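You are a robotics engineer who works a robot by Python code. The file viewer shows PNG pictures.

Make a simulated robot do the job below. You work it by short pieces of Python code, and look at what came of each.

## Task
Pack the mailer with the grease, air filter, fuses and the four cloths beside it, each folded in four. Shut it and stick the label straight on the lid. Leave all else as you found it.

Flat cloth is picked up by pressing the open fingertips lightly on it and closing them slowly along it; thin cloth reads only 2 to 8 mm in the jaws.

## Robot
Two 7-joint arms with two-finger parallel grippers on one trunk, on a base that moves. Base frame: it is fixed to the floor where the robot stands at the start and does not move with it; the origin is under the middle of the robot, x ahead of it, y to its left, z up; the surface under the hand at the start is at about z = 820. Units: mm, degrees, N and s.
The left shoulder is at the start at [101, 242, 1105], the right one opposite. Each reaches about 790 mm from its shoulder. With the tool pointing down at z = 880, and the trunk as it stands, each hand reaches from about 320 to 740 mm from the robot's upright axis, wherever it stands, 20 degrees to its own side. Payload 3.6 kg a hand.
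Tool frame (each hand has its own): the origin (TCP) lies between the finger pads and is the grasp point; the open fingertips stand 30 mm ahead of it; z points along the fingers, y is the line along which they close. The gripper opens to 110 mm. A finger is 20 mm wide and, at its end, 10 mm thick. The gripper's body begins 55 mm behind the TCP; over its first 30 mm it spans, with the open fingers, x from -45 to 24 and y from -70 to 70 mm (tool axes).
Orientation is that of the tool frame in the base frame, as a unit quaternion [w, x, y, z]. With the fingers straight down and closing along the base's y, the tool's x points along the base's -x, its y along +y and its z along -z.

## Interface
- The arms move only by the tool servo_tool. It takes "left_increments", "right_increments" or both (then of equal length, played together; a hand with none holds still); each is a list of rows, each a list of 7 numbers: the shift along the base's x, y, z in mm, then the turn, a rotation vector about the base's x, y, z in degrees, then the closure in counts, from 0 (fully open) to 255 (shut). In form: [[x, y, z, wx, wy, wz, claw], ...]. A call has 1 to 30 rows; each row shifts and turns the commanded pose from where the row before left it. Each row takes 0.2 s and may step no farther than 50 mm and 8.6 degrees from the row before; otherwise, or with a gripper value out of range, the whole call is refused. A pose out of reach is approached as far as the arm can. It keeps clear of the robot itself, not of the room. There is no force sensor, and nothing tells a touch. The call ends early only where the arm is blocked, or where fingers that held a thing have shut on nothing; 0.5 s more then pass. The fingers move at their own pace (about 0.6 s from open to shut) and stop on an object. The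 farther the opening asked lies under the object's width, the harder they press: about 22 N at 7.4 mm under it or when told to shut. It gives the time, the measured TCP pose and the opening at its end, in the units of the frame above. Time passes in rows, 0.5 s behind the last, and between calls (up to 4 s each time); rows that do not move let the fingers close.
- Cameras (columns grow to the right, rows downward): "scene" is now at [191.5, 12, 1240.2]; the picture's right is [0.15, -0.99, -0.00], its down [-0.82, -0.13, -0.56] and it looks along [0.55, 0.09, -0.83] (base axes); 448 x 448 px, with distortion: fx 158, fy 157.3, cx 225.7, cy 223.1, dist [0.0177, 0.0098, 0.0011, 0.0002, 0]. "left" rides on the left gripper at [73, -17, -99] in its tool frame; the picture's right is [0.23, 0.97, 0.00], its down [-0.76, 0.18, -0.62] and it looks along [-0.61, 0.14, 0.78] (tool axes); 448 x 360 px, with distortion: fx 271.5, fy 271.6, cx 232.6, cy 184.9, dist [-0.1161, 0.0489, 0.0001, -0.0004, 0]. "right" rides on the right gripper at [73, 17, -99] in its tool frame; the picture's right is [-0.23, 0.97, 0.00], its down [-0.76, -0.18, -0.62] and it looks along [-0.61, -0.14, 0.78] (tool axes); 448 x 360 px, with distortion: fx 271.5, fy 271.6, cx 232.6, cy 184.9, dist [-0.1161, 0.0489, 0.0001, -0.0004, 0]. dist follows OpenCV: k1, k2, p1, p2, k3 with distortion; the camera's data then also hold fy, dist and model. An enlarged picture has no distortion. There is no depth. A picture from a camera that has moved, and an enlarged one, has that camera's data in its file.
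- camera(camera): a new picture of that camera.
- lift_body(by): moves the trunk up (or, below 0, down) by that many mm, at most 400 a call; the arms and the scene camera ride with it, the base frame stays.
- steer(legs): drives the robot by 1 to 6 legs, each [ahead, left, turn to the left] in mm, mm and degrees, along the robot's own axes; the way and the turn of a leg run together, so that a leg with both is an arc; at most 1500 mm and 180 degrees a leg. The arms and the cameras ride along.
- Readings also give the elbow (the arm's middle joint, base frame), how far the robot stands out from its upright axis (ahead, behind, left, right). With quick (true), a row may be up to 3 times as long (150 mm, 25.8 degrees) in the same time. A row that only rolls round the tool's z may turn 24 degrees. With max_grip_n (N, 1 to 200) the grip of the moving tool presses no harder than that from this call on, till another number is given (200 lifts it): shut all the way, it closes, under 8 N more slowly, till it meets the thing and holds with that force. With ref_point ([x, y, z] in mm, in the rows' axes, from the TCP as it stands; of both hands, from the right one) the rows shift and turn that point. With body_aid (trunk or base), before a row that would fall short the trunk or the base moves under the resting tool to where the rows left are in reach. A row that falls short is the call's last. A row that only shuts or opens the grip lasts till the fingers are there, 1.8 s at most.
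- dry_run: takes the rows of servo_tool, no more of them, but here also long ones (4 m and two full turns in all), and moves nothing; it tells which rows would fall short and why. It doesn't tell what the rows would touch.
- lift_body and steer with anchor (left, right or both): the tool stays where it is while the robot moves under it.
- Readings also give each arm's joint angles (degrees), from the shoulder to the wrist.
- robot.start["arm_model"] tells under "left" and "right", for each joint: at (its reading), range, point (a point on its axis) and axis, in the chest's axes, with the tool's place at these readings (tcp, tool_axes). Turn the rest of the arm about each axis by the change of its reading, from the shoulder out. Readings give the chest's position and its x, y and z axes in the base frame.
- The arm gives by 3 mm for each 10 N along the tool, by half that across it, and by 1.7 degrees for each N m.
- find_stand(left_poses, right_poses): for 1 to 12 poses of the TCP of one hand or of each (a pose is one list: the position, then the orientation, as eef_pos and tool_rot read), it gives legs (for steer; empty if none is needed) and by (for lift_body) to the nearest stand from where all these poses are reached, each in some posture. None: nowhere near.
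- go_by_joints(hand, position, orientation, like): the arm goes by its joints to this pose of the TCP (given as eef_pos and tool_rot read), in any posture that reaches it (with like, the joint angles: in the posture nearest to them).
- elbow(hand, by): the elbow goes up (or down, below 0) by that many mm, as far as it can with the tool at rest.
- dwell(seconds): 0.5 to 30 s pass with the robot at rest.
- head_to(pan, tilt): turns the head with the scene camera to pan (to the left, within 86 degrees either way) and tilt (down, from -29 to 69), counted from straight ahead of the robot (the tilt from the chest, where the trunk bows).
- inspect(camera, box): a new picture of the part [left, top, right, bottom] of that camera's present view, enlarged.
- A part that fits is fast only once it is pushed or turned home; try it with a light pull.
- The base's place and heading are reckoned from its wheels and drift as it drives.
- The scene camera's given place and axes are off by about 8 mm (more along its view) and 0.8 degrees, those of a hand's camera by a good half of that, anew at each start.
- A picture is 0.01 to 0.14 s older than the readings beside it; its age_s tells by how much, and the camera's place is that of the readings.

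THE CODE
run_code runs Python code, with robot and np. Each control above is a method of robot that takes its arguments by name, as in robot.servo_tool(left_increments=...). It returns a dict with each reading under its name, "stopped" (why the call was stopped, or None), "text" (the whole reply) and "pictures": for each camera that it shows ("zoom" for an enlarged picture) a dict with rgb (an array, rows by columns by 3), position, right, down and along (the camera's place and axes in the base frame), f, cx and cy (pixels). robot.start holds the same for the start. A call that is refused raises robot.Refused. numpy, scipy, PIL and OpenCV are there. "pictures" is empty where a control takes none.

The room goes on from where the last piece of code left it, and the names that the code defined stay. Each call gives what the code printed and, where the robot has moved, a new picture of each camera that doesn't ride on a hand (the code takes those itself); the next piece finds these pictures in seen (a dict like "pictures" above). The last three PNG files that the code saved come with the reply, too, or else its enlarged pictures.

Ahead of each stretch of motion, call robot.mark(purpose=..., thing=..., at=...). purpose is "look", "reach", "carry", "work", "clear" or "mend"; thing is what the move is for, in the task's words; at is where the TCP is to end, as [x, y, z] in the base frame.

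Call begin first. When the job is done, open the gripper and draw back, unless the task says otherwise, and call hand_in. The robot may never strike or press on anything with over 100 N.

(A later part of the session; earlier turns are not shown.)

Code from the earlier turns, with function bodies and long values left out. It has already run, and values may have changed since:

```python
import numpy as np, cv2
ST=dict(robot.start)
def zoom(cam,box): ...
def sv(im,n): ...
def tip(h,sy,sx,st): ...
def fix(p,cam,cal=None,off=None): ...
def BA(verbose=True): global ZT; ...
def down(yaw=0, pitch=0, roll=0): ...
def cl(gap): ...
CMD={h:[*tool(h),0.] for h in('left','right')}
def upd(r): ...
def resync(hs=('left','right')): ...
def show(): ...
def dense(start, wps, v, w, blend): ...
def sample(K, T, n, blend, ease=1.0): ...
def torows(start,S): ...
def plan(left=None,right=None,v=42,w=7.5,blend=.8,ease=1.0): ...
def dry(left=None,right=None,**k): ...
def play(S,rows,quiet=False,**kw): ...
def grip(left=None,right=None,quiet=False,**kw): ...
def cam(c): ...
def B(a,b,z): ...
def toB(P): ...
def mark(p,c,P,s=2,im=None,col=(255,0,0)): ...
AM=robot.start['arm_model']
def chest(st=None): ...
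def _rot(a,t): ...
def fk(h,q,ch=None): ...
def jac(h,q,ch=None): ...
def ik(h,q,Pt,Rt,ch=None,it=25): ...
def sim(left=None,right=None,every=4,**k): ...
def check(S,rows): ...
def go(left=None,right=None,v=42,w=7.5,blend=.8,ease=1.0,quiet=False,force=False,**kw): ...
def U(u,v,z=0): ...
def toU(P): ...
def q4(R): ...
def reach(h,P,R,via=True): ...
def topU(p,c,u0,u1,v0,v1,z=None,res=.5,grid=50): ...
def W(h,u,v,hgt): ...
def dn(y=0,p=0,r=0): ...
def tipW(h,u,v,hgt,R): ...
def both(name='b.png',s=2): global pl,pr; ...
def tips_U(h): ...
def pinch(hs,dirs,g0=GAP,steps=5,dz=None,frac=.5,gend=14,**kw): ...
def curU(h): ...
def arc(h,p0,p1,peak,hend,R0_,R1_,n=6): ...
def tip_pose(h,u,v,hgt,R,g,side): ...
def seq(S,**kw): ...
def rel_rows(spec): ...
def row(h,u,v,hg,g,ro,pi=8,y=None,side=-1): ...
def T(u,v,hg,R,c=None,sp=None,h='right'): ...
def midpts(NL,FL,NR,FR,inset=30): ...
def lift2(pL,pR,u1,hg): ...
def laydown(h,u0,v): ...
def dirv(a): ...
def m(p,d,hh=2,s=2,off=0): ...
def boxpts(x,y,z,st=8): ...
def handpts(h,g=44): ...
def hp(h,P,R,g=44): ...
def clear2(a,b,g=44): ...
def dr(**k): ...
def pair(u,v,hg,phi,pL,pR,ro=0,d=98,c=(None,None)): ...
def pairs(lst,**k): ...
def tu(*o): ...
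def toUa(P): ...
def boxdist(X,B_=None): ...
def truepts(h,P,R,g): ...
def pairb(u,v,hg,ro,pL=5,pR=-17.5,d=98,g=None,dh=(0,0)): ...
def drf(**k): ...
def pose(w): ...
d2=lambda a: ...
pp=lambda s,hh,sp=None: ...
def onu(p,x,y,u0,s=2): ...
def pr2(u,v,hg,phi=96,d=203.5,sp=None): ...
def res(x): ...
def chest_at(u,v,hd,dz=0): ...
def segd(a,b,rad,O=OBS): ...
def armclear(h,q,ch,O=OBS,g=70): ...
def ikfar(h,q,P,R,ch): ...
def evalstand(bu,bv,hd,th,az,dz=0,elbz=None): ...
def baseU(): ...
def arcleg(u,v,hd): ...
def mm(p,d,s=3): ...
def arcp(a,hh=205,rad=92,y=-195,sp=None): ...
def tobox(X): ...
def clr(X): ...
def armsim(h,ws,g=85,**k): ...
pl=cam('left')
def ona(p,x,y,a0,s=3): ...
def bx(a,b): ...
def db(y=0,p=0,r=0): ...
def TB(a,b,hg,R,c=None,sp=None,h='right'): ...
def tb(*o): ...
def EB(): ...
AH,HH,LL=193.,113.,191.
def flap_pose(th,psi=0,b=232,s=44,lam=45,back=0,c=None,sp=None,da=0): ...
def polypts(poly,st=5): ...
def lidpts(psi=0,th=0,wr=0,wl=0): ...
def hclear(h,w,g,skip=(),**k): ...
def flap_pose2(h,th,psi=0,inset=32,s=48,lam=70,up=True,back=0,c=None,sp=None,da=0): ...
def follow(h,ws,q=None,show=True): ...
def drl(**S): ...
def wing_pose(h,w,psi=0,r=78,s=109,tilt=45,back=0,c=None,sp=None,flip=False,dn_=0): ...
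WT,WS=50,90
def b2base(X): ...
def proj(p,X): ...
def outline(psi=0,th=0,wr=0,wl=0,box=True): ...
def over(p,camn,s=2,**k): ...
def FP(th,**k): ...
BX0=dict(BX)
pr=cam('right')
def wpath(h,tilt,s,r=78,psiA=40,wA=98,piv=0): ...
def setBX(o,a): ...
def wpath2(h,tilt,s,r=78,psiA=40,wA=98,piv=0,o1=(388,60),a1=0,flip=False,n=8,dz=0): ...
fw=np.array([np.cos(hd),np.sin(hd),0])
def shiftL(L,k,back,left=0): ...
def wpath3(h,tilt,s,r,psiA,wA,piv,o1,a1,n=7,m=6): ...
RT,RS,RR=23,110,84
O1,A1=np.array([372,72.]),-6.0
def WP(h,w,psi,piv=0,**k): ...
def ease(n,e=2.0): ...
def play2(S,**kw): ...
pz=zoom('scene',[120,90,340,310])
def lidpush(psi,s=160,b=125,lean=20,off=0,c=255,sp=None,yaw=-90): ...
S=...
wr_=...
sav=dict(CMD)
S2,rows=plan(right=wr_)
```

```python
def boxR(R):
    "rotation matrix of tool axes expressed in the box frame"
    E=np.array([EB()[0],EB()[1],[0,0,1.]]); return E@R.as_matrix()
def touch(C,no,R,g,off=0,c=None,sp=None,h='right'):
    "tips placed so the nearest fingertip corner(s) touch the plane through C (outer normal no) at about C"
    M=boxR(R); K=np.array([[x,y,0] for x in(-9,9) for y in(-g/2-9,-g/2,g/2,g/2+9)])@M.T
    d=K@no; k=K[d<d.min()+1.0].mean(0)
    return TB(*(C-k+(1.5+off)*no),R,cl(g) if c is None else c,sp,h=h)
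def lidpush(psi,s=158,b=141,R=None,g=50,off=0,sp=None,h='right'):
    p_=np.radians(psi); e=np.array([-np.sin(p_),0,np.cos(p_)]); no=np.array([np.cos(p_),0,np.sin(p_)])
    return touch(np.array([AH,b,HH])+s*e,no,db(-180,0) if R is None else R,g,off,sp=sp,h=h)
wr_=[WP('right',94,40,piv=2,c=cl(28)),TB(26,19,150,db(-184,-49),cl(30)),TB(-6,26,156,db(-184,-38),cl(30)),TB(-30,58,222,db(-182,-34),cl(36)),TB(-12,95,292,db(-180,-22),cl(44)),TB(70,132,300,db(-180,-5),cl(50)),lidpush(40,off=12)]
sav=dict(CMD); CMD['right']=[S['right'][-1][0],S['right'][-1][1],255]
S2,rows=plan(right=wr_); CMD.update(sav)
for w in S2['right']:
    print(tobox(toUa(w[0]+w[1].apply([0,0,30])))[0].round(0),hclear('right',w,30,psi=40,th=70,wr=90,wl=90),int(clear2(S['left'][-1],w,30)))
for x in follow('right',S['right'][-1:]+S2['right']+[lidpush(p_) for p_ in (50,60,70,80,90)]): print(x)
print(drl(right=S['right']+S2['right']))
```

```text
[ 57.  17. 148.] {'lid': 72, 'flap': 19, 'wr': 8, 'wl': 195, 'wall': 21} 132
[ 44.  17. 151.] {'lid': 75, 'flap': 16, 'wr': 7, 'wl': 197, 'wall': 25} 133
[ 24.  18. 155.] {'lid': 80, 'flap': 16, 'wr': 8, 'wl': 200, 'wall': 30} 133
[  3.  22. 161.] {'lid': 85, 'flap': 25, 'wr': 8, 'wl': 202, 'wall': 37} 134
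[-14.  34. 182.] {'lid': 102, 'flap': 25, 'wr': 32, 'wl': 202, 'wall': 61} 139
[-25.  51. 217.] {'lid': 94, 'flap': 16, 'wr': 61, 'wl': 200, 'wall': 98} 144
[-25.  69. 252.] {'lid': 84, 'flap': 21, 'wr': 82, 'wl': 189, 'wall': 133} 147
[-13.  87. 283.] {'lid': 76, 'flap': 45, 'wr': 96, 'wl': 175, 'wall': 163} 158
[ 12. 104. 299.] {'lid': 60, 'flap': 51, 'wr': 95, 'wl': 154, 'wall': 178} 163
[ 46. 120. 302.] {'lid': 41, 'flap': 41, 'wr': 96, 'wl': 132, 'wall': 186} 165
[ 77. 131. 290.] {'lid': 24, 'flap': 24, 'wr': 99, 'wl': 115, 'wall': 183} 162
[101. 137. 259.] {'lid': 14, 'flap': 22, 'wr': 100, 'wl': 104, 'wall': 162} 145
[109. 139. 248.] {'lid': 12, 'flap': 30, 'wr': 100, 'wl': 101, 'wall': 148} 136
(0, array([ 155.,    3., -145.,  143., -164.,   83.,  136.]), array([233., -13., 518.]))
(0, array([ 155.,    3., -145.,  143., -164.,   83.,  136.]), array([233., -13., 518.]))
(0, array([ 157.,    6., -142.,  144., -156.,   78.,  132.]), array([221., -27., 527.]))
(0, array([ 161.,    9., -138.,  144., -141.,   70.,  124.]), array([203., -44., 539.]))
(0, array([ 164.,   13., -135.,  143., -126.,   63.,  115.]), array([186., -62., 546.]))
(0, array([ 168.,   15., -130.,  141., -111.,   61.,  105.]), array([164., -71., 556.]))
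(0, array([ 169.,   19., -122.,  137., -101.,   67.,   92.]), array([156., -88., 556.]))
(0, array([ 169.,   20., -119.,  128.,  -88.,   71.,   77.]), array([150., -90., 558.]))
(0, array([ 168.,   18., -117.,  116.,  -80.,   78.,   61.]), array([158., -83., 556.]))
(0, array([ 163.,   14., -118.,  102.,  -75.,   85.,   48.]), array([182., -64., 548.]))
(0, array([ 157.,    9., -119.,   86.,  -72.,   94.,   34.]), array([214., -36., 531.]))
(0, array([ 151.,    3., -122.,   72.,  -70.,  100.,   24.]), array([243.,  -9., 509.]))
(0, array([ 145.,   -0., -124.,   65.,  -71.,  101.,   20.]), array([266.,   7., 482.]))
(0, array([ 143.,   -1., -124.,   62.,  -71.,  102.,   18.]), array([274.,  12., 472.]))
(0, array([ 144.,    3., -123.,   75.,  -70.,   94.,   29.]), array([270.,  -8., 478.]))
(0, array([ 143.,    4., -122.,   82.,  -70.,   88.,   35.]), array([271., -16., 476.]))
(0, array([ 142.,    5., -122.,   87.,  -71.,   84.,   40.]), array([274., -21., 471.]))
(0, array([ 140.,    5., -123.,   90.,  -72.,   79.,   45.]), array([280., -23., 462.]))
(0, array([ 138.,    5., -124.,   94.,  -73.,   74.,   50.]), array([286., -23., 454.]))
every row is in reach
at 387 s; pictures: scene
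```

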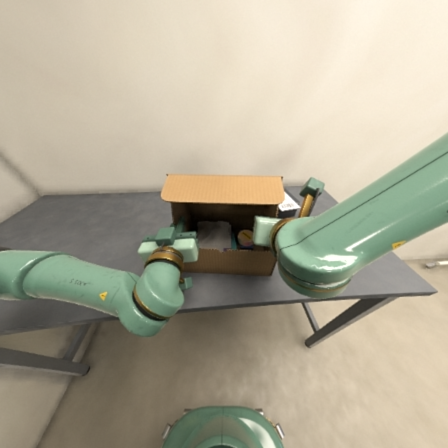

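```python
robot.mark(purpose='work',thing='mailer lid: tip it so the wings enter the box',at=[float(x) for x in S['right'][-1][0]])
r=play2(S)
robot.mark(purpose='clear',thing='right wing of the mailer lid',at=[float(x) for x in S['right'][-1][0]])
r=grip(right=[cl(14),cl(28)])
both(); pz=zoom('scene',[120,90,340,310]); sv(over(pz,'scene',psi=40,th=70,wr=90,wl=90),'s.png')
```

```text
t=387.8 stopped=None
 left: [511.5 212.7 952.1] err [-2.5 -0.7  4.3] rot err [-0.6 -0.1 -0.5] gap 2.2 elbow [460.9, 528.0, 1008.0] q [84.0, 36.1, -107.7, 135.2, 16.4, -129.2, 146.7]
 right: [413.4 -14.9 981.3] err [ 0.5  0.8 -0.7] rot err [-0.7 -0.2 -0. ] gap 2.5 elbow [225.0, -74.0, 1332.9] q [154.2, 3.2, -144.2, 143.2, -164.3, 85.1, 133.6]
 base [0.8, 253.2, -18.4] chest [78.5, 229.3, 1108.7] out [530.0, 310.0, 470.0, 320.0]
t=388.5 stopped=None
 left: [511.2 212.2 951.3] err [-2.8 -1.2  3.5] rot err [-0.4 -0.5 -0.5] gap 2.4 elbow [460.9, 526.9, 1007.9] q [83.9, 36.0, -108.1, 135.0, 15.9, -129.3, 146.8]
 right: [412.6 -15.3 982.4] err [-0.3  0.4  0.4] rot err [ 0.2 -0.2 -0.1] gap 28.5 elbow [223.1, -79.0, 1333.1] q [154.3, 4.2, -144.0, 143.5, -164.4, 84.8, 133.8]
 base [0.7, 253.2, -18.4] chest [78.5, 229.2, 1108.7] out [530.0, 310.0, 470.0, 320.0]
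at 389 s; pictures: scene, b.png, s.png
```

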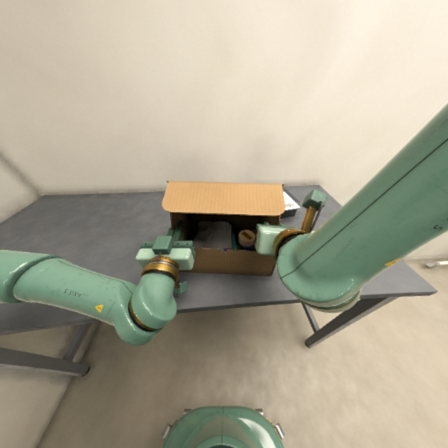

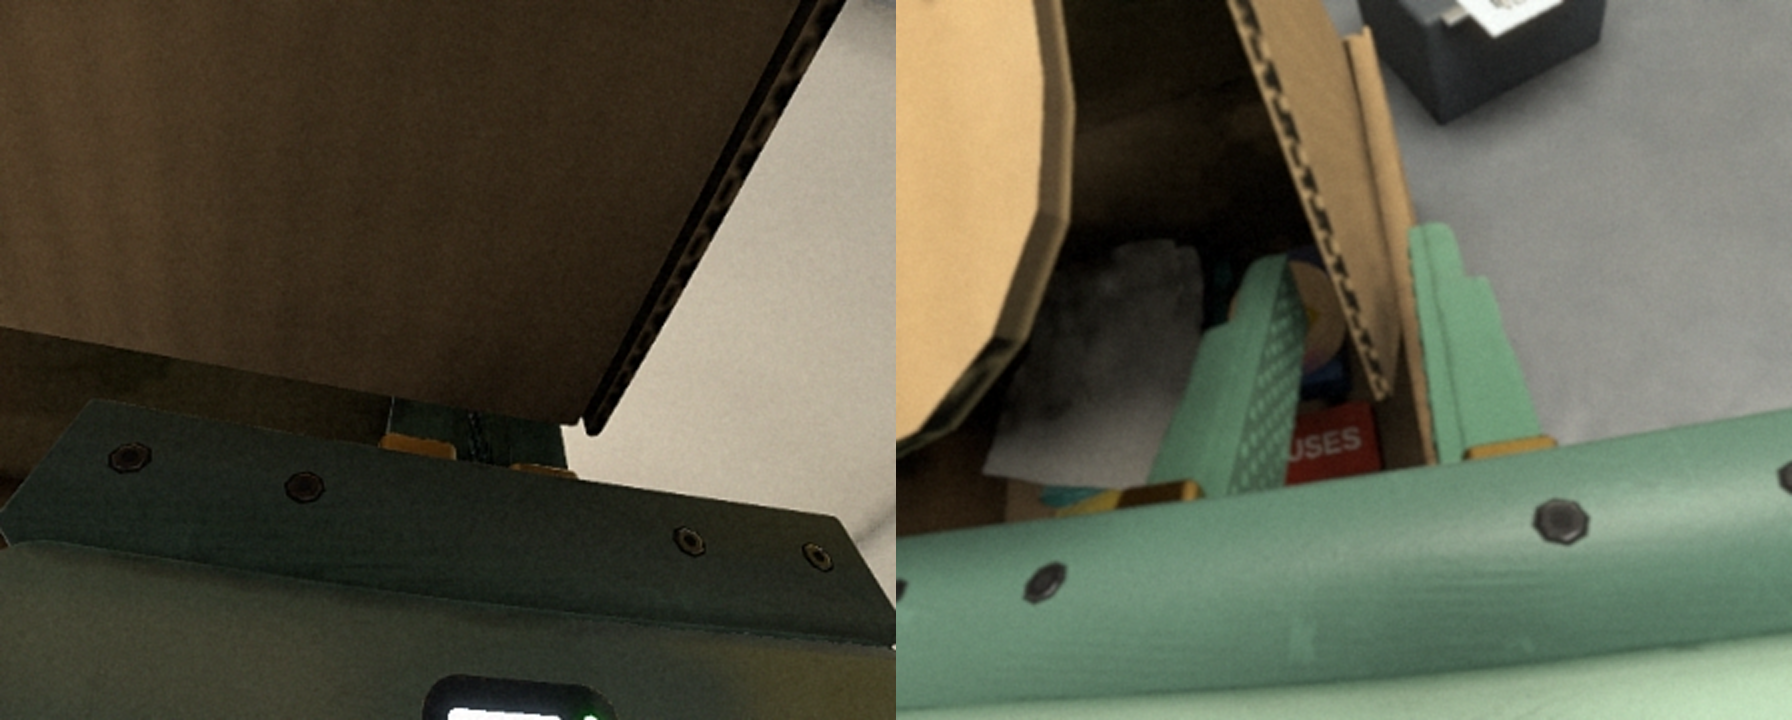

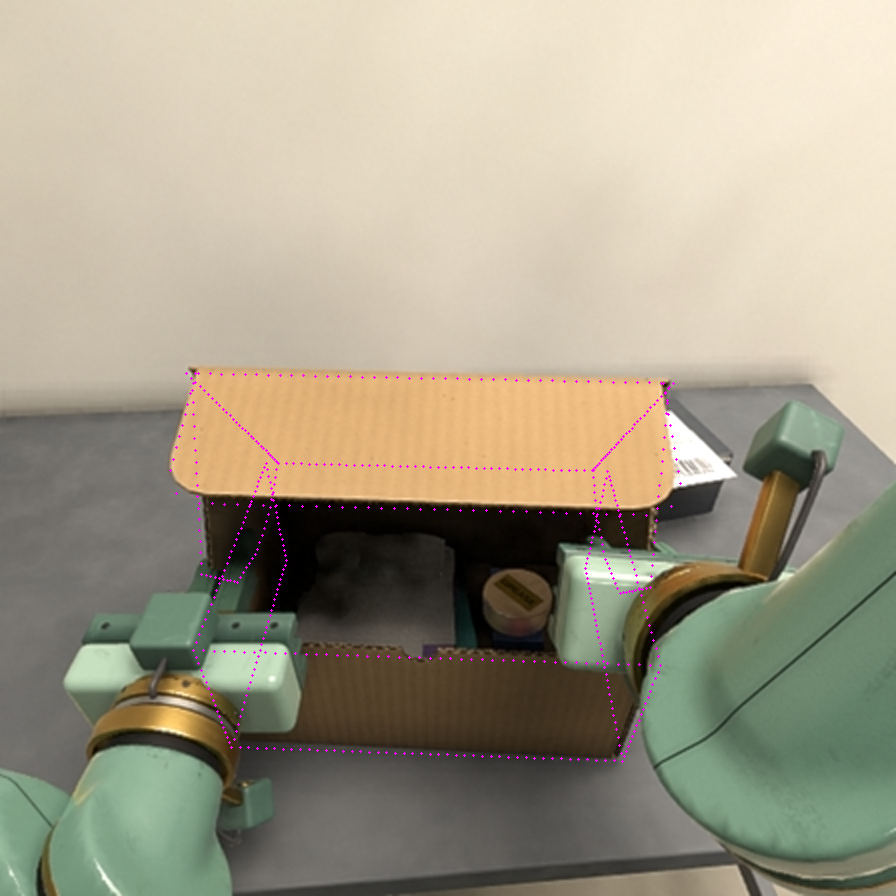

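```python
setBX(O1+[4,2],A1)
wr_=[TB(24,17,150,db(-184,-49),cl(30)),TB(-10,24,156,db(-184,-38),cl(30)),TB(-35,56,222,db(-182,-34),cl(36)),TB(-14,95,294,db(-180,-22),cl(44)),TB(70,132,303,db(-180,-5),cl(50)),lidpush(39.5,off=8)]
robot.mark(purpose='reach',thing='back of the mailer lid',at=[float(x) for x in wr_[-1][0]])
r=go(right=wr_,v=36)
both(); pz=zoom('scene',[120,90,340,310]); sv(np.hstack([over(pz,'scene',psi=39.5,th=70,wr=90,wl=90)[100:820],over(pr,'right',psi=39.5,th=70,wr=90,wl=90)]),'s.png')
```

```text
t=391.7 stopped=None
 left: [511.6 212.3 951.1] err [-2.4 -1.1  3.3] rot err [-0.4 -0.5 -0.5] gap 2.4 elbow [461.1, 526.9, 1007.1] q [83.9, 36.0, -108.0, 134.9, 15.9, -129.4, 146.8]
 right: [ 530.8   73.9 1094.7] err [-0.6  1.3 -0.3] rot err [-0.1  0.1 -0.1] gap 49.5 elbow [281.1, -70.9, 1266.9] q [136.5, 1.3, -112.3, 61.0, -86.3, 109.6, 19.7]
 base [0.7, 253.2, -18.4] chest [78.8, 229.2, 1108.4] out [660.0, 310.0, 470.0, 300.0]
at 392 s; pictures: scene, b.png, s.png
```

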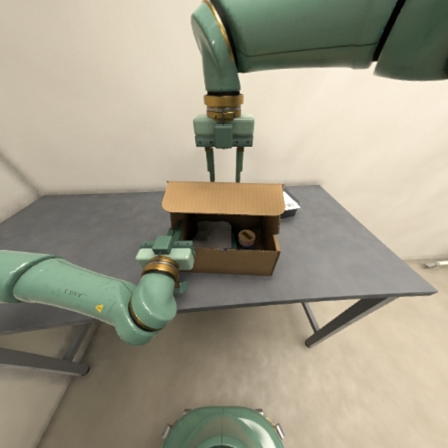

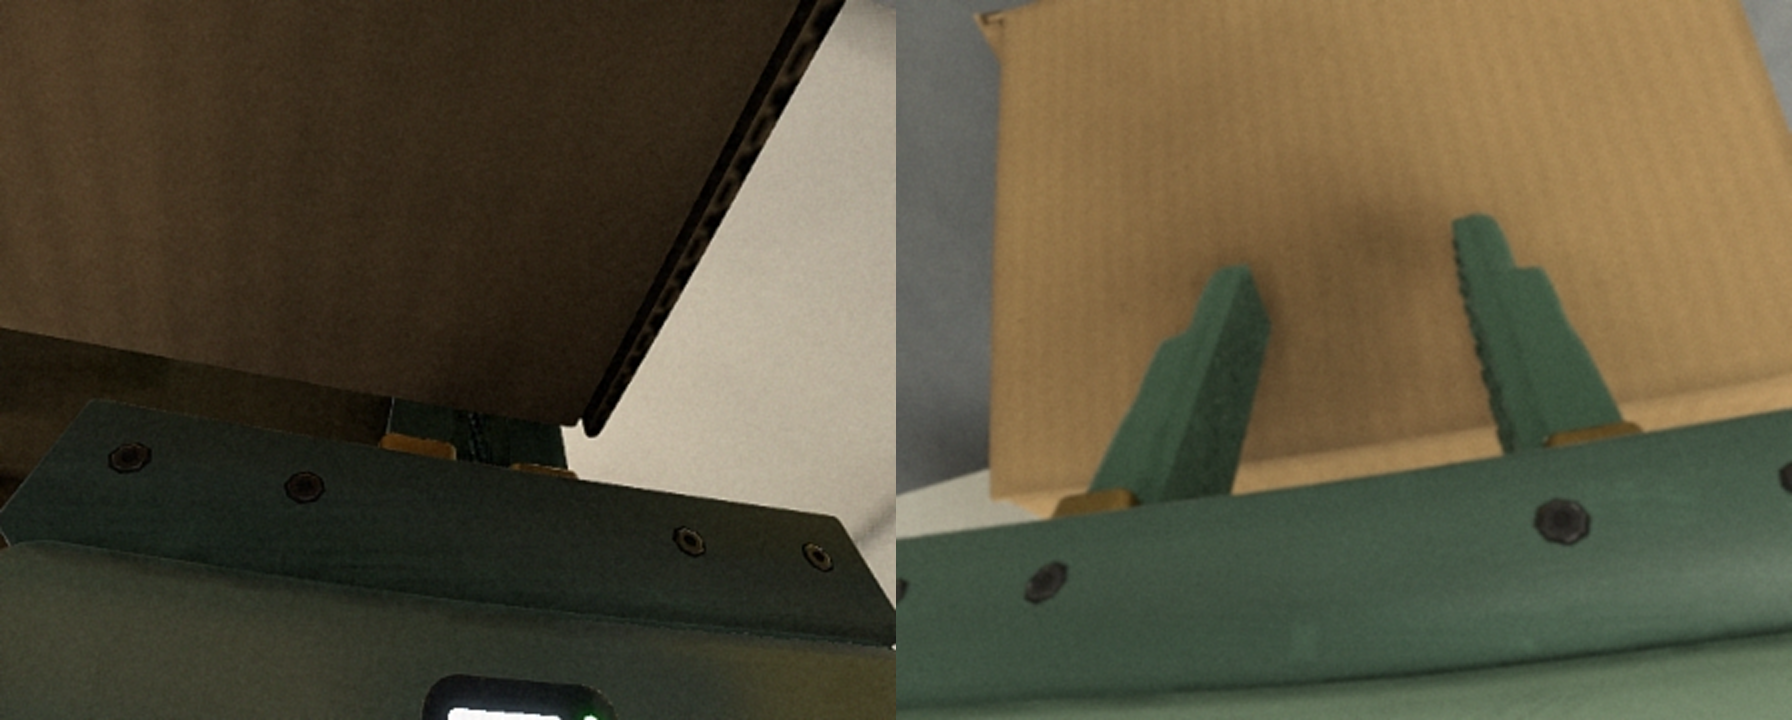

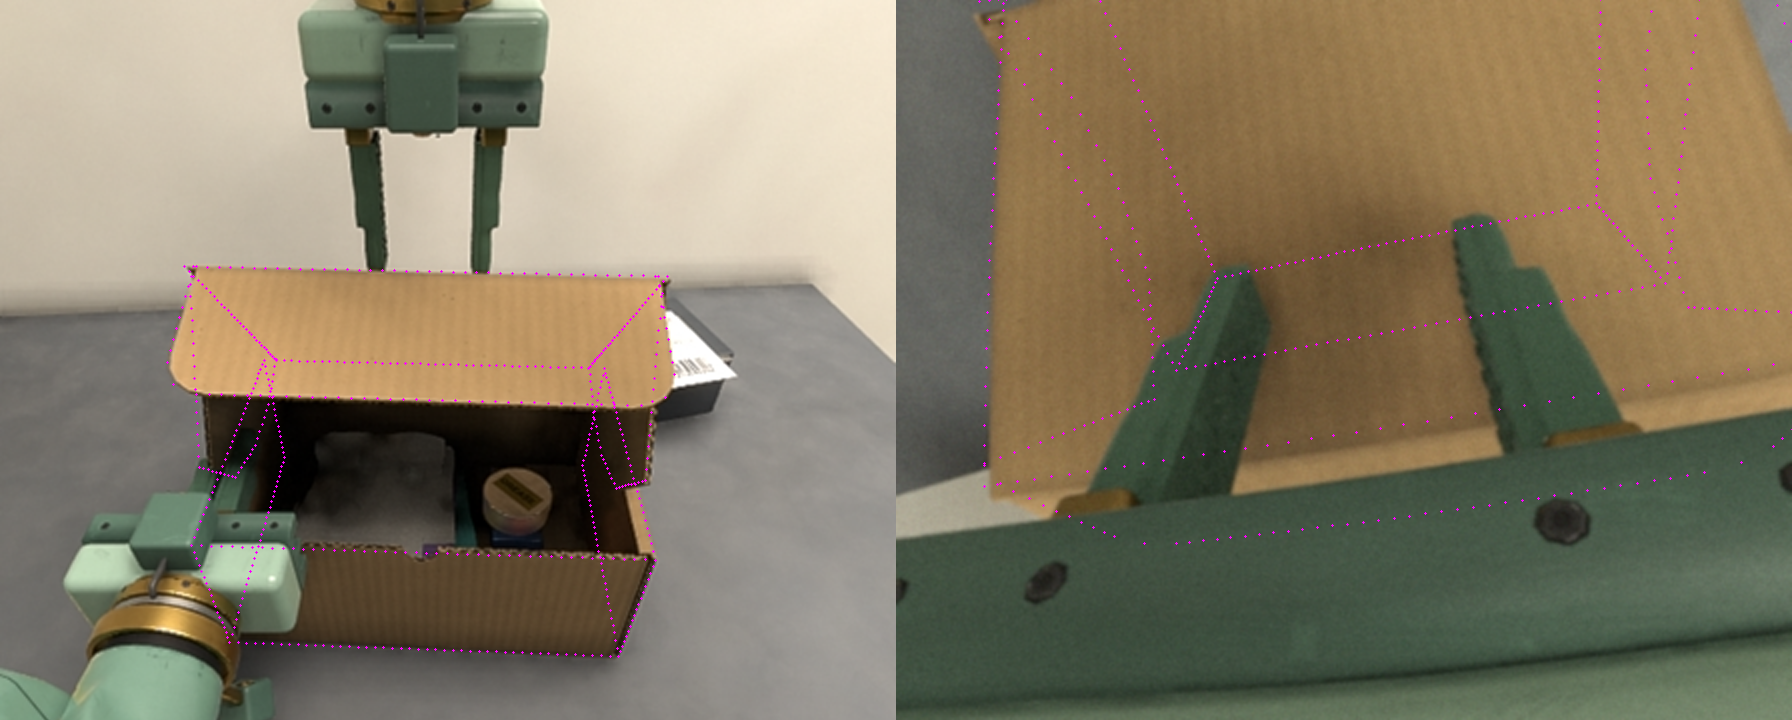

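```python
DA_R=-5
def LP(psi,**k):
    w=lidpush(psi,**k); return (w[0]+DA_R*EB()[0],)+w[1:]
def flappush(psi,th,sf=56,b=141,pitch=58,g=70,off=0,sp=None,yaw=0):
    p_=np.radians(psi); t=np.radians(psi+th)
    K=np.array([AH-LL*np.sin(p_),b,HH+LL*np.cos(p_)]); f=np.array([-np.sin(t),0,np.cos(t)]); no=np.array([np.cos(t),0,np.sin(t)])
    return touch(K+sf*f,no,db(yaw,pitch),g,off,sp=sp,h='left')
w0=CMD['left']; print(tobox(toUa(w0[0]+w0[1].apply([0,0,30]))), tips_U('left') if callable(tips_U) else '')
wl=[TB(68,262,134,db(2,90),cl(36),h='left'),TB(45,243,137,db(2,88),cl(72),h='left'),TB(10,236,141,db(2,85),cl(80),h='left'),TB(-30,185,156,db(0,72),cl(74),h='left'),flappush(62,70,off=22)]
S2,rows=plan(left=wl,v=36)
for w in S2['left']:
    print(tobox(toUa(w[0]+w[1].apply([0,0,30])))[0].round(0),hclear('left',w,(255-w[2])/255*110,psi=40,th=70,wr=90,wl=90),hclear('left',w,(255-w[2])/255*110,psi=62,th=70,wr=90,wl=90)['flap'])
L=S2['left']+[flappush(62,t) for t in (70,80,90,100,110)]
for x in follow('left',L): print(x)
print(drl(left=L), clear2(flappush(62,110),LP(62),70),clear2(flappush(62,110),LP(74),70))
```

```text
[[ 72.5 265.6 128.9]] [[472.7 326.8 954.8]
 [472.9 329.2 954.8]]
[ 71. 265. 130.] {'lid': 74, 'flap': 55, 'wr': 194, 'wl': 0, 'wall': 8} 2
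[ 57. 254. 132.] {'lid': 82, 'flap': 57, 'wr': 185, 'wl': 8, 'wall': 12} 2
[ 30. 241. 136.] {'lid': 100, 'flap': 68, 'wr': 169, 'wl': 7, 'wall': 17} 0
[  2. 224. 142.] {'lid': 117, 'flap': 75, 'wr': 158, 'wl': 17, 'wall': 22} 1
[-18. 198. 150.] {'lid': 128, 'flap': 69, 'wr': 140, 'wl': 43, 'wall': 37} 1
[-28. 173. 163.] {'lid': 126, 'flap': 59, 'wr': 121, 'wl': 68, 'wall': 55} 4
[-28. 150. 181.] {'lid': 114, 'flap': 43, 'wr': 104, 'wl': 92, 'wall': 71} 18
[-27. 142. 187.] {'lid': 111, 'flap': 37, 'wr': 99, 'wl': 100, 'wall': 77} 23
(0, array([  84.,   36., -108.,  135.,   17., -130.,  146.]), array([318., 623., 187.]))
(0, array([  80.,   34., -105.,  136.,   20., -135.,  145.]), array([317., 613., 173.]))
(0, array([  74.,   31., -100.,  140.,   24., -144.,  144.]), array([311., 598., 144.]))
(15, array([  69.,   23.,  -95.,  140.,   41., -164.,  153.]), array([309., 557., 116.]))
(21, array([  53.,   11.,  -79.,  140.,   35., -164.,  131.]), array([262., 499.,  50.]))
(2, array([  42.,   -1.,  -66.,  144.,   34., -164.,  111.]), array([214., 439.,  18.]))
(0, array([  35.,  -18.,  -58.,  139.,   28., -164.,   94.]), array([169., 355.,  22.]))
(11, array([  36.,  -18.,  -58.,  139.,   30., -164.,   95.]), array([174., 355.,  24.]))
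(0, array([  36.,  -17.,  -55.,  136.,   31., -163.,   95.]), array([176., 356.,  25.]))
(0, array([  37.,  -15.,  -55.,  135.,   31., -160.,   96.]), array([184., 366.,  23.]))
(0, array([  37.,  -11.,  -58.,  135.,   30., -157.,   98.]), array([186., 389.,  15.]))
(0, array([  38.,   -9.,  -57.,  134.,   31., -155.,   98.]), array([194., 397.,  17.]))
(0, array([  40.,   -8.,  -57.,  132.,   32., -153.,   99.]), array([202., 403.,  19.]))
left hand would fall short: row 4, 5, 6, 7, 8 (row 4: the arm would meet the robot's body; short by 15.0 mm and 2.0 degrees; another posture of the arm reaches the last pose; with body_aid the robot looks for a place from which the rows are in reach) 56.98584419098681 25.07001246431755
at 392 s; pictures: scene
```

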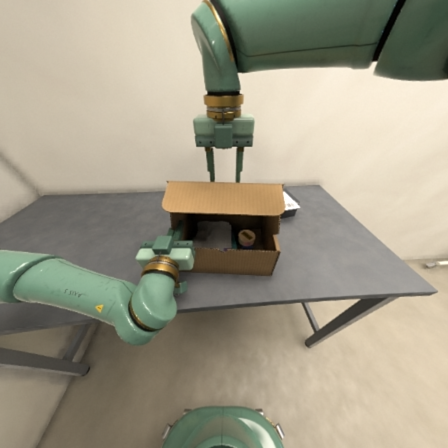

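```python
qL=np.array(ST['left_joint angles']); q0=np.array([100,25,-75,120,90,-128,110.])
for yaw,pitch,g,b in ((0,45,60,141),(0,35,60,141),(0,35,60,160),(-15,40,0,150),(-30,40,0,150),(-30,50,0,150),(-45,45,0,150)):
    L=[flappush(62,70,off=22,pitch=pitch,yaw=yaw,g=g,b=b)]+[flappush(62,t,pitch=pitch,yaw=yaw,g=g,b=b) for t in (70,90,110)]
    F=follow('left',L,q=q0)
    print(yaw,pitch,g,b,[f[0] for f in F],F[0][1],F[0][2],F[-1][1],hclear('left',L[-1],g,skip=('flap',),psi=62,th=110,wr=90,wl=90),[int(clear2(L[-1],LP(p_,s=145),60)) for p_ in (62,72)])
```

```text
0 45 60 141 [0, 0, 0, 0] [ 119.    9.  -90.  133.  114. -133.  169.] [357. 478. 372.] [ 107.   11.  -91.  128.  100. -134.  159.] {'lid': 43, 'wr': 86, 'wl': 87, 'wall': 22} [59, 36]
0 35 60 141 [0, 0, 0, 0] [ 117.   11.  -85.  130.  120. -128.  160.] [359. 489. 364.] [ 106.   13.  -86.  123.  108. -129.  151.] {'lid': 36, 'wr': 84, 'wl': 85, 'wall': 24} [45, 24]
0 35 60 160 [0, 0, 0, 0] [ 117.   14.  -85.  133.  120. -128.  160.] [359. 509. 362.] [ 106.   17.  -85.  126.  108. -129.  150.] {'lid': 36, 'wr': 102, 'wl': 68, 'wall': 24} [45, 24]
-15 40 0 150 [0, 0, 0, 0] [ 109.   17.  -80.  136.  108. -128.  144.] [365. 521. 321.] [  96.   19.  -79.  131.   95. -126.  132.] {'lid': 36, 'wr': 114, 'wl': 80, 'wall': 23} [51, 29]
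-30 40 0 150 [0, 0, 0, 0] [  99.   23.  -71.  139.  102. -121.  119.] [360. 556. 273.] [  87.   25.  -70.  134.   89. -117.  105.] {'lid': 29, 'wr': 121, 'wl': 65, 'wall': 23} [46, 24]
-30 50 0 150 [9, 0, 0, 0] [ 105.   25.  -80.  142.   88. -111.  119.] [357. 566. 301.] [  93.   30.  -82.  140.   70. -103.  108.] {'lid': 35, 'wr': 121, 'wl': 65, 'wall': 20} [48, 24]
-45 45 0 150 [0, 0, 0, 0] [  88.   29.  -62.  141.   93. -109.   91.] [344. 589. 226.] [  76.   32.  -61.  136.   82. -101.   76.] {'lid': 17, 'wr': 124, 'wl': 46, 'wall': 22} [39, 19]
at 392 s; pictures: none, as the robot has not moved
```

```python
FPI=42
wl=[TB(68,262,133,db(2,87),cl(40),h='left'),TB(48,240,135,db(5,75),cl(80),h='left'),TB(12,230,140,db(6,62),cl(94),h='left'),TB(-4,170,146,db(0,54),cl(80),h='left'),TB(-42,143,172,db(0,44),cl(64),h='left'),flappush(62,70,off=24,pitch=FPI,g=60)]
S2,rows=plan(left=wl,v=30,w=6)
for w in S2['left']:
    print(tobox(toUa(w[0]+w[1].apply([0,0,30])))[0].round(0),int((255-w[2])/255*110),hclear('left',w,(255-w[2])/255*110,psi=40,th=70,wr=90,wl=90),hclear('left',w,(255-w[2])/255*110,psi=62,th=70,wr=90,wl=90)['flap'])
L=S2['left']+[flappush(62,t,pitch=FPI,g=60) for t in (70,80,90,100,110)]
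for x in follow('left',L): print(x)
print(drl(left=L))
```

```text
[ 71. 265. 129.] 12 {'lid': 74, 'flap': 53, 'wr': 194, 'wl': 0, 'wall': 8} 2
[ 66. 259. 130.] 45 {'lid': 77, 'flap': 48, 'wr': 187, 'wl': 9, 'wall': 11} 0
[ 57. 249. 131.] 64 {'lid': 81, 'flap': 40, 'wr': 177, 'wl': 9, 'wall': 12} 1
[ 45. 241. 133.] 81 {'lid': 87, 'flap': 35, 'wr': 163, 'wl': 9, 'wall': 14} 1
[ 29. 235. 135.] 87 {'lid': 97, 'flap': 36, 'wr': 155, 'wl': 8, 'wall': 16} 1
[ 15. 225. 137.] 93 {'lid': 106, 'flap': 38, 'wr': 144, 'wl': 10, 'wall': 19} 1
[  5. 201. 140.] 87 {'lid': 113, 'flap': 43, 'wr': 128, 'wl': 21, 'wall': 22} 0
[ -6. 174. 146.] 80 {'lid': 120, 'flap': 49, 'wr': 111, 'wl': 50, 'wall': 31} 1
[-24. 156. 157.] 71 {'lid': 126, 'flap': 55, 'wr': 103, 'wl': 78, 'wall': 51} 1
[-38. 143. 174.] 62 {'lid': 126, 'flap': 52, 'wr': 103, 'wl': 102, 'wall': 73} 22
[-33. 142. 181.] 59 {'lid': 118, 'flap': 43, 'wr': 103, 'wl': 104, 'wall': 77} 25
(0, array([  84.,   36., -107.,  135.,   18., -129.,  146.]), array([318., 624., 188.]))
(0, array([  82.,   35., -103.,  137.,   25., -133.,  144.]), array([318., 617., 181.]))
(0, array([  78.,   32.,  -94.,  138.,   35., -139.,  142.]), array([318., 603., 163.]))
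(0, array([  72.,   28.,  -85.,  140.,   46., -148.,  142.]), array([312., 585., 137.]))
(0, array([  63.,   23.,  -73.,  142.,   58., -161.,  142.]), array([295., 562., 100.]))
(0, array([  42.,    7.,  -54.,  142.,   41., -158.,  110.]), array([222., 484.,  19.]))
(0, array([  39.,   -2.,  -52.,  141.,   44., -164.,  107.]), array([205., 439.,  13.]))
(0, array([  34.,  -13.,  -50.,  139.,   38., -164.,   96.]), array([175., 383.,  12.]))
(27, array([  34.,  -13.,  -53.,  140.,   39., -164.,   98.]), array([172., 382.,  11.]))
(55, array([  34.,  -13.,  -54.,  140.,   42., -164.,  100.]), array([174., 382.,  13.]))
(61, array([  36.,  -13.,  -52.,  139.,   44., -164.,  101.]), array([183., 382.,  17.]))
(48, array([  37.,  -13.,  -50.,  136.,   47., -164.,  102.]), array([188., 382.,  19.]))
(41, array([  36.,  -13.,  -51.,  135.,   46., -164.,  102.]), array([182., 382.,  16.]))
(36, array([  37.,  -13.,  -49.,  134.,   48., -164.,  103.]), array([186., 382.,  18.]))
(32, array([  38.,  -13.,  -48.,  132.,   49., -164.,  103.]), array([192., 382.,  21.]))
(28, array([  39.,  -13.,  -47.,  130.,   51., -164.,  104.]), array([199., 382.,  25.]))
left hand would fall short: row 9, 10, 11 (row 9: the arm would meet the robot's body; short by 28.0 mm and 6.0 degrees; another posture of the arm reaches the last pose; with body_aid the robot looks for a place from which the rows are in reach)
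at 392 s; pictures: scene
```

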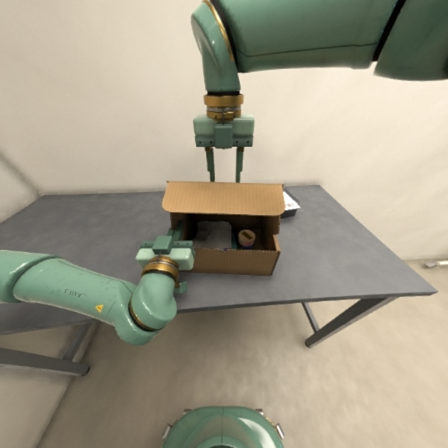

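```python
def swivel(h,q,w,dh):
    q=np.array(q,float); z0=fk(h,q)[2][3][2]; lo,hi=np.array(AM[h]['range']).T
    for _ in range(300):
        P,R,J,pts=jac(h,q,None); z=pts[3][2]
        if (z-z0-dh)*np.sign(dh)>=0: break
        n=np.linalg.svd(J)[2][-1]; 
        if (fk(h,q+n)[2][3][2]-z)*np.sign(dh)<0: n=-n
        q2=q+n
        if (q2<lo).any() or (q2>hi).any(): break
        q,e,_p=ik(h,q2,w[0],w[1])
    return q
for dh in (60,100,140,200):
    q=swivel('left',qL,CMD['left'],dh); F=follow('left',L,q=q)
    print(dh,q.round(0),toUa(fk('left',q)[2][3])[0].round(0),[f[0] for f in F],[int(f[2][2]) for f in F]); print('    ',F[5][1],F[10][1],F[-1][1])
```

```text
60 [  99.   30. -124.  134.   34. -141.  169.] [346. 595. 249.] [0, 0, 0, 0, 3, 13, 14, 0, 0, 0, 0, 0, 0, 0, 0, 0] [250, 247, 233, 212, 189, 191, 197, 387, 401, 414, 414, 392, 383, 374, 366, 359]
     [  84.   26.  -86.  143.   86. -163.  167.] [ 128.    9.  -94.  132.  112. -117.  160.] [ 117.   11.  -98.  127.   99. -117.  154.]
100 [ 100.   29. -125.  134.   36. -142.  171.] [348. 591. 256.] [0, 0, 0, 0, 3, 11, 12, 0, 0, 0, 0, 0, 0, 0, 0, 0] [256, 254, 241, 222, 202, 205, 211, 397, 410, 422, 422, 401, 392, 384, 376, 369]
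     [  87.   25.  -88.  143.   88. -163.  170.] [ 129.    9.  -95.  132.  111. -115.  159.] [ 119.   11.  -99.  127.   99. -114.  153.]
140 [ 100.   29. -125.  134.   36. -142.  171.] [348. 591. 256.] [0, 0, 0, 0, 3, 11, 12, 0, 0, 0, 0, 0, 0, 0, 0, 0] [256, 254, 241, 222, 202, 205, 211, 397, 410, 422, 422, 401, 392, 384, 376, 369]
     [  87.   25.  -88.  143.   88. -163.  170.] [ 129.    9.  -95.  132.  111. -115.  159.] [ 119.   11.  -99.  127.   99. -114.  153.]
200 [ 100.   29. -125.  134.   36. -142.  171.] [348. 591. 256.] [0, 0, 0, 0, 3, 11, 12, 0, 0, 0, 0, 0, 0, 0, 0, 0] [256, 254, 241, 222, 202, 205, 211, 397, 410, 422, 422, 401, 392, 384, 376, 369]
     [  87.   25.  -88.  143.   88. -163.  170.] [ 129.    9.  -95.  132.  111. -115.  159.] [ 119.   11.  -99.  127.   99. -114.  153.]
at 392 s; pictures: none, as the robot has not moved
```

```python
RL=db(-180,-16)
w=LP(40.3,R=RL,s=152)
print(follow('right',[w]+[(w[0]+fw*d,w[1]) for d in (25,50,75)])[-1], hclear('right',w,50,psi=40,th=70,wr=90,wl=90))
robot.mark(purpose='reach',thing='back of the mailer lid: hold it down',at=[float(x) for x in w[0]])
r=go(right=[w],v=15,w=6)
robot.mark(purpose='clear',thing='left wing of the mailer lid',at=[float(x) for x in CMD['left'][0]-fw*70])
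r=grip(left=[cl(16),cl(36)])
both(); pz=zoom('scene',[120,90,340,310]); sv(np.hstack([over(pz,'scene',psi=40,th=70,wr=90,wl=90)[100:820],over(pr,'right',psi=40,th=70,wr=90,wl=90)]),'b.png')
```

```text
(0, array([ 135.,    1., -113.,   61.,  -93.,   95.,   28.]), array([294.,   2., 440.])) {'lid': 0, 'flap': 10, 'wr': 84, 'wl': 85, 'wall': 146}
t=393.2 stopped=None
 left: [511.3 212.6 949.6] err [-2.7 -0.8  1.8] rot err [-0.3 -0.6 -0.4] gap 2.4 elbow [461.1, 526.9, 1007.1] q [83.8, 36.0, -108.2, 134.8, 15.7, -129.4, 146.8]
 right: [ 515.4   79.2 1086. ] err [0.6 0.5 0.8] rot err [ 0.  -0.4 -0.2] gap 49.4 elbow [257.0, -102.9, 1286.0] q [140.3, 8.4, -109.4, 84.2, -95.0, 92.6, 44.1]
 base [0.8, 253.2, -18.4] chest [78.9, 229.1, 1108.4] out [610.0, 310.0, 470.0, 330.0]
t=393.9 stopped=None
 left: [513.  213.2 948.5] err [-1.  -0.2  0.7] rot err [-0.1  0.3 -0.2] gap 36.4 elbow [461.1, 528.0, 1007.1] q [83.7, 36.1, -107.6, 134.9, 16.7, -129.2, 146.6]
 right: [ 515.2   79.6 1085.3] err [0.4 0.9 0.1] rot err [ 0.1 -0.  -0. ] gap 49.5 elbow [257.9, -103.0, 1285.1] q [140.3, 8.3, -109.5, 84.1, -94.9, 92.8, 43.9]
 base [0.8, 253.2, -18.4] chest [79.2, 229.4, 1108.4] out [610.0, 310.0, 470.0, 330.0]
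at 394 s; pictures: scene, b.png
```

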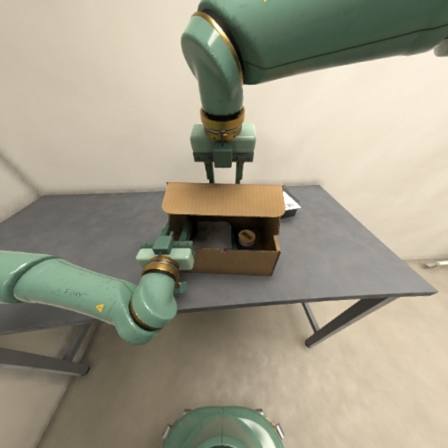

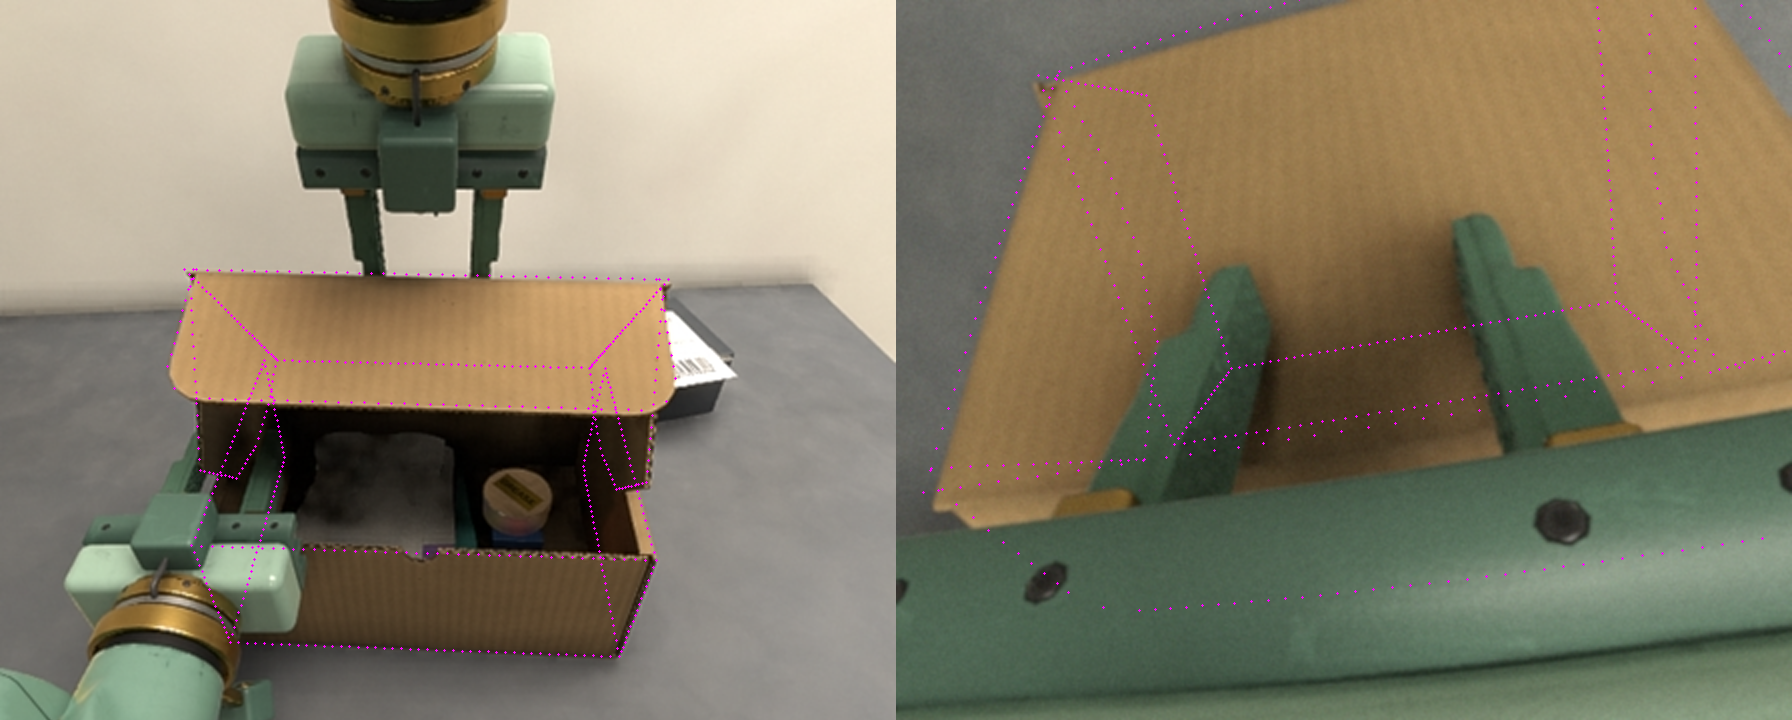

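```python
keepR=list(CMD['right'])
r=robot.steer(legs=[[-75,0,0]],anchor='right'); upd(r); resync()
print(r['stopped'], r['text'][:600])
print(CMD['right'][0]-keepR[0], tobox(toUa(CMD['left'][0]+CMD['left'][1].apply([0,0,30]))), baseU())
both(); pz=zoom('scene',[130,90,330,290]); sv(np.hstack([over(pz,'scene',psi=41,th=70,wr=90,wl=90)[100:820],over(pl,'left',psi=41,th=70,wr=90,wl=90)]),'b.png')
```

```text
None t: 396.2
left_eef_pos: [441.9, 237.8, 948.1]
left_tool_rot: [0.695, 0.106, 0.701, -0.124]
left_finger_gap: 36.4
left_joint angles: [83.7, 36.1, -107.6, 134.8, 16.7, -129.1, 146.6]
left_elbow: [389.1, 552.1, 1006.9]
right_eef_pos: [515.2, 81.5, 1085.3]
right_tool_rot: [0.023, 0.975, -0.174, 0.135]
right_finger_gap: 49.5
right_joint angles: [134.7, 1.0, -112.7, 60.9, -94.0, 95.2, 27.7]
right_elbow: [214.8, -46.9, 1258.0]
trunk travel left (down, up): [-222.0, 541.0]
robot x, y, heading: [-69.9, 276.3, -18.1]
stands out: [680.0, 320.0, 470.0, 300.0]
chest position: [7.9, 253.4, 1108.3]
chest axes
[0.4 2.8 0.1] [[ -3.6 263.6 129. ]] [-135.5  250.7   -3.9]
at 396 s; pictures: scene, b.png
```

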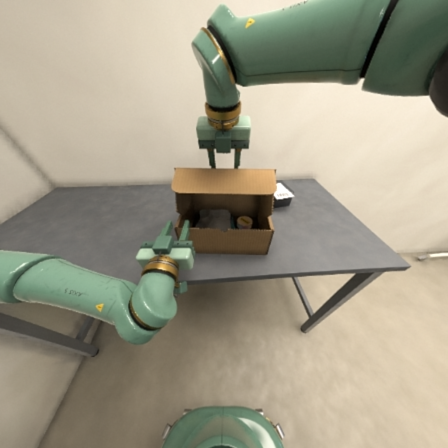

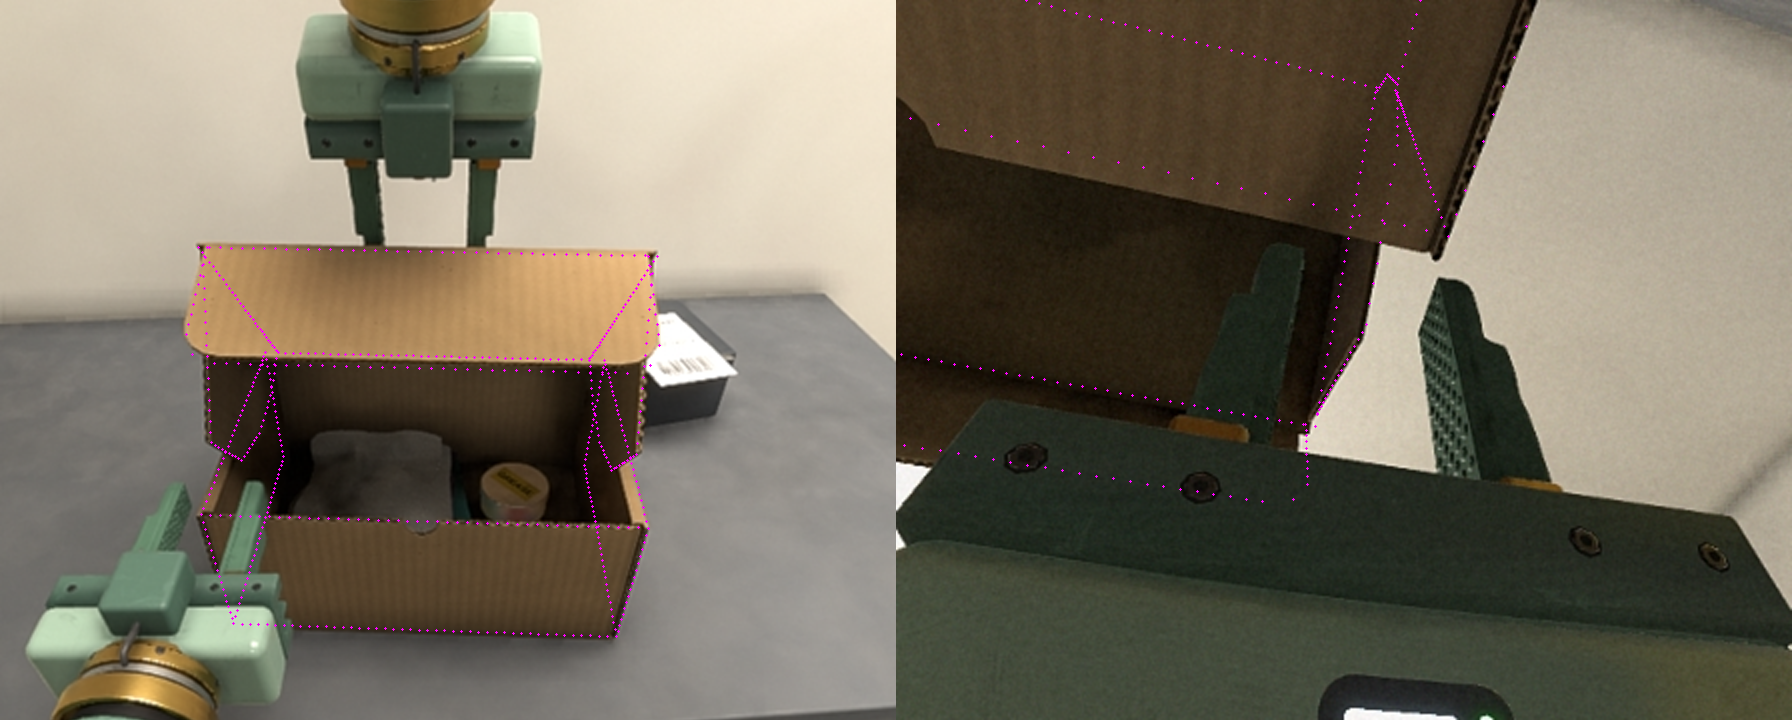

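```python
FPI=48
def FPH(psi,th,**k):
    k.setdefault('pitch',FPI); k.setdefault('g',60); return flappush(psi,th,**k)
wl=[TB(-22,255,150,db(0,66),cl(44),h='left'),TB(-48,200,176,db(0,50),cl(56),h='left'),FPH(61,70,off=20)]
Sl,rows=plan(left=wl,v=32,w=7); Sl=Sl['left']; n=len(Sl); print(n)
n2=n+4
ps=[41]*(n2-9)+list(41+20*ease(9))
Sl=Sl+[Sl[-1]]*4
def RP(psi,**k): return LP(psi,R=db(-180,-16*np.clip((61-psi)/20,0,1)),s=152,**k)
Sr=[RP(p_) for p_ in ps]
for w,p_,w2 in zip(Sl,ps,Sr):
    print(round(p_),tobox(toUa(w[0]+w[1].apply([0,0,30])))[0].round(0),hclear('left',w,(255-w[2])/255*110,psi=p_,th=70,wr=90,wl=90),int(clear2(w,w2,60)))
L=Sl+[FPH(61,t) for t in (70,80,90,100,110)]
for x in follow('left',L)[::2]: print(x)
print(follow('right',Sr+[RP(p_) for p_ in (70,80,90)])[-4:])
print(drl(left=L,right=Sr+[Sr[-1]]*5),[int(clear2(FPH(61,110),RP(p_),60)) for p_ in (61,66,70,74)])
```

```text
9
41 [ -5. 263. 131.] {'lid': 128, 'flap': 83, 'wr': 218, 'wl': 28, 'wall': 13} 136
41 [-10. 260. 136.] {'lid': 128, 'flap': 78, 'wr': 216, 'wl': 29, 'wall': 21} 135
41 [-15. 258. 141.] {'lid': 128, 'flap': 72, 'wr': 214, 'wl': 32, 'wall': 29} 134
41 [-22. 251. 148.] {'lid': 128, 'flap': 67, 'wr': 208, 'wl': 36, 'wall': 40} 133
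42 [-32. 232. 158.] {'lid': 127, 'flap': 58, 'wr': 189, 'wl': 47, 'wall': 55} 130
44 [-41. 208. 169.] {'lid': 120, 'flap': 45, 'wr': 167, 'wl': 65, 'wall': 71} 121
47 [-39. 180. 178.] {'lid': 102, 'flap': 24, 'wr': 142, 'wl': 81, 'wall': 77} 106
50 [-27. 151. 186.] {'lid': 80, 'flap': 1, 'wr': 113, 'wl': 97, 'wall': 78} 88
52 [-24. 142. 189.] {'lid': 66, 'flap': 2, 'wr': 102, 'wl': 103, 'wall': 78} 81
55 [-24. 142. 189.] {'lid': 58, 'flap': 8, 'wr': 102, 'wl': 103, 'wall': 78} 78
58 [-24. 142. 189.] {'lid': 50, 'flap': 15, 'wr': 101, 'wl': 102, 'wall': 78} 74
60 [-24. 142. 189.] {'lid': 45, 'flap': 19, 'wr': 100, 'wl': 101, 'wall': 78} 71
61 [-24. 142. 189.] {'lid': 44, 'flap': 21, 'wr': 100, 'wl': 101, 'wall': 78} 70
(0, array([  84.,   36., -106.,  136.,   20., -129.,  145.]), array([242., 632., 190.]))
(0, array([  86.,   37.,  -94.,  142.,   44., -130.,  139.]), array([245., 634., 204.]))
(0, array([  88.,   30.,  -80.,  141.,   79., -144.,  145.]), array([265., 599., 215.]))
(0, array([  97.,   19.,  -77.,  131.,  103., -149.,  155.]), array([289., 540., 261.]))
(0, array([  98.,   12.,  -76.,  122.,  104., -148.,  152.]), array([293., 501., 265.]))
(0, array([  98.,   12.,  -76.,  122.,  104., -148.,  152.]), array([293., 501., 265.]))
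(0, array([  98.,   12.,  -76.,  122.,  104., -148.,  152.]), array([293., 501., 265.]))
(0, array([  90.,   11.,  -74.,  121.,   94., -147.,  145.]), array([287., 501., 221.]))
(0, array([  85.,   11.,  -73.,  119.,   86., -144.,  139.]), array([282., 501., 198.]))
[(0, array([ 129.,   -1., -114.,   55.,  -88.,  105.,   18.]), array([234.,  17., 412.])), (0, array([ 128.,    1., -113.,   62.,  -89.,  101.,   24.]), array([237.,   5., 407.])), (0, array([ 126.,    3., -113.,   66.,  -89.,   97.,   29.]), array([240.,  -4., 397.])), (0, array([ 124.,    4., -113.,   71.,  -91.,   93.,   34.]), array([244., -12., 387.]))]
every row is in reach [57, 44, 34, 26]
at 396 s; pictures: scene
```

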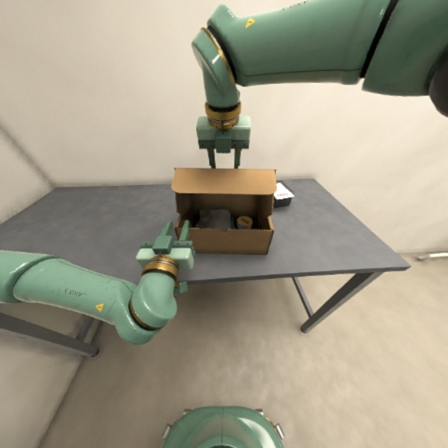

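```python
wl=[TB(-24,255,150,db(0,64),cl(44),h='left'),TB(-58,205,180,db(0,48),cl(56),h='left'),TB(-58,155,198,db(0,46),cl(60),h='left'),FPH(61,70,off=14)]
Sl,rows=plan(left=wl,v=26,w=7); Sl=Sl['left']; n=len(Sl); print(n)
ps=[41]*3+list(41+20*ease(8))+[61]*(n-11)
Sr=[RP(p_) for p_ in ps]
cs=[min(hclear('left',w,(255-w[2])/255*110,psi=p_,th=70,wr=90,wl=90).values()) for w,p_ in zip(Sl,ps)]; print(cs)
F=follow('left',Sl); print([f[0] for f in F],[int(f[2][2]) for f in F])
assert min(cs[1:])>=10
robot.mark(purpose='work',thing='mailer lid: lower it and bring the other hand to the tuck flap',at=[float(x) for x in Sr[-1][0]])
r=play2({'left':Sl,'right':Sr})
both(); pz=zoom('scene',[130,90,330,290]); sv(np.hstack([over(pz,'scene',psi=61,th=70,wr=90,wl=90)[100:820],over(pl,'left',psi=61,th=70,wr=90,wl=90)]),'b.png')
```

```text
11
[13, 21, 29, 36, 48, 34, 25, 29, 32, 20, 15]
[0, 0, 0, 0, 0, 0, 0, 0, 0, 0, 0] [190, 197, 203, 210, 216, 241, 272, 291, 291, 265, 254]
t=399.0 stopped=None
 left: [ 392.3  126.8 1023.6] err [-0.  -0.2  0.3] rot err [ 0.2 -0.2  0.2] gap 60.4 elbow [407.8, 422.1, 1132.8] q [108.1, 13.3, -84.9, 121.7, 98.3, -132.0, 147.6]
 right: [ 490.9   87.1 1043.6] err [ 0.9 -0.7  1.6] rot err [ 0.3 -0.5 -0.2] gap 49.5 elbow [229.8, -43.0, 1231.9] q [129.5, -0.4, -113.8, 55.7, -88.1, 104.7, 18.9]
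 base [-69.7, 276.3, -18.1] chest [7.9, 253.4, 1108.2] out [690.0, 320.0, 350.0, 300.0]
at 399 s; pictures: scene, b.png
```

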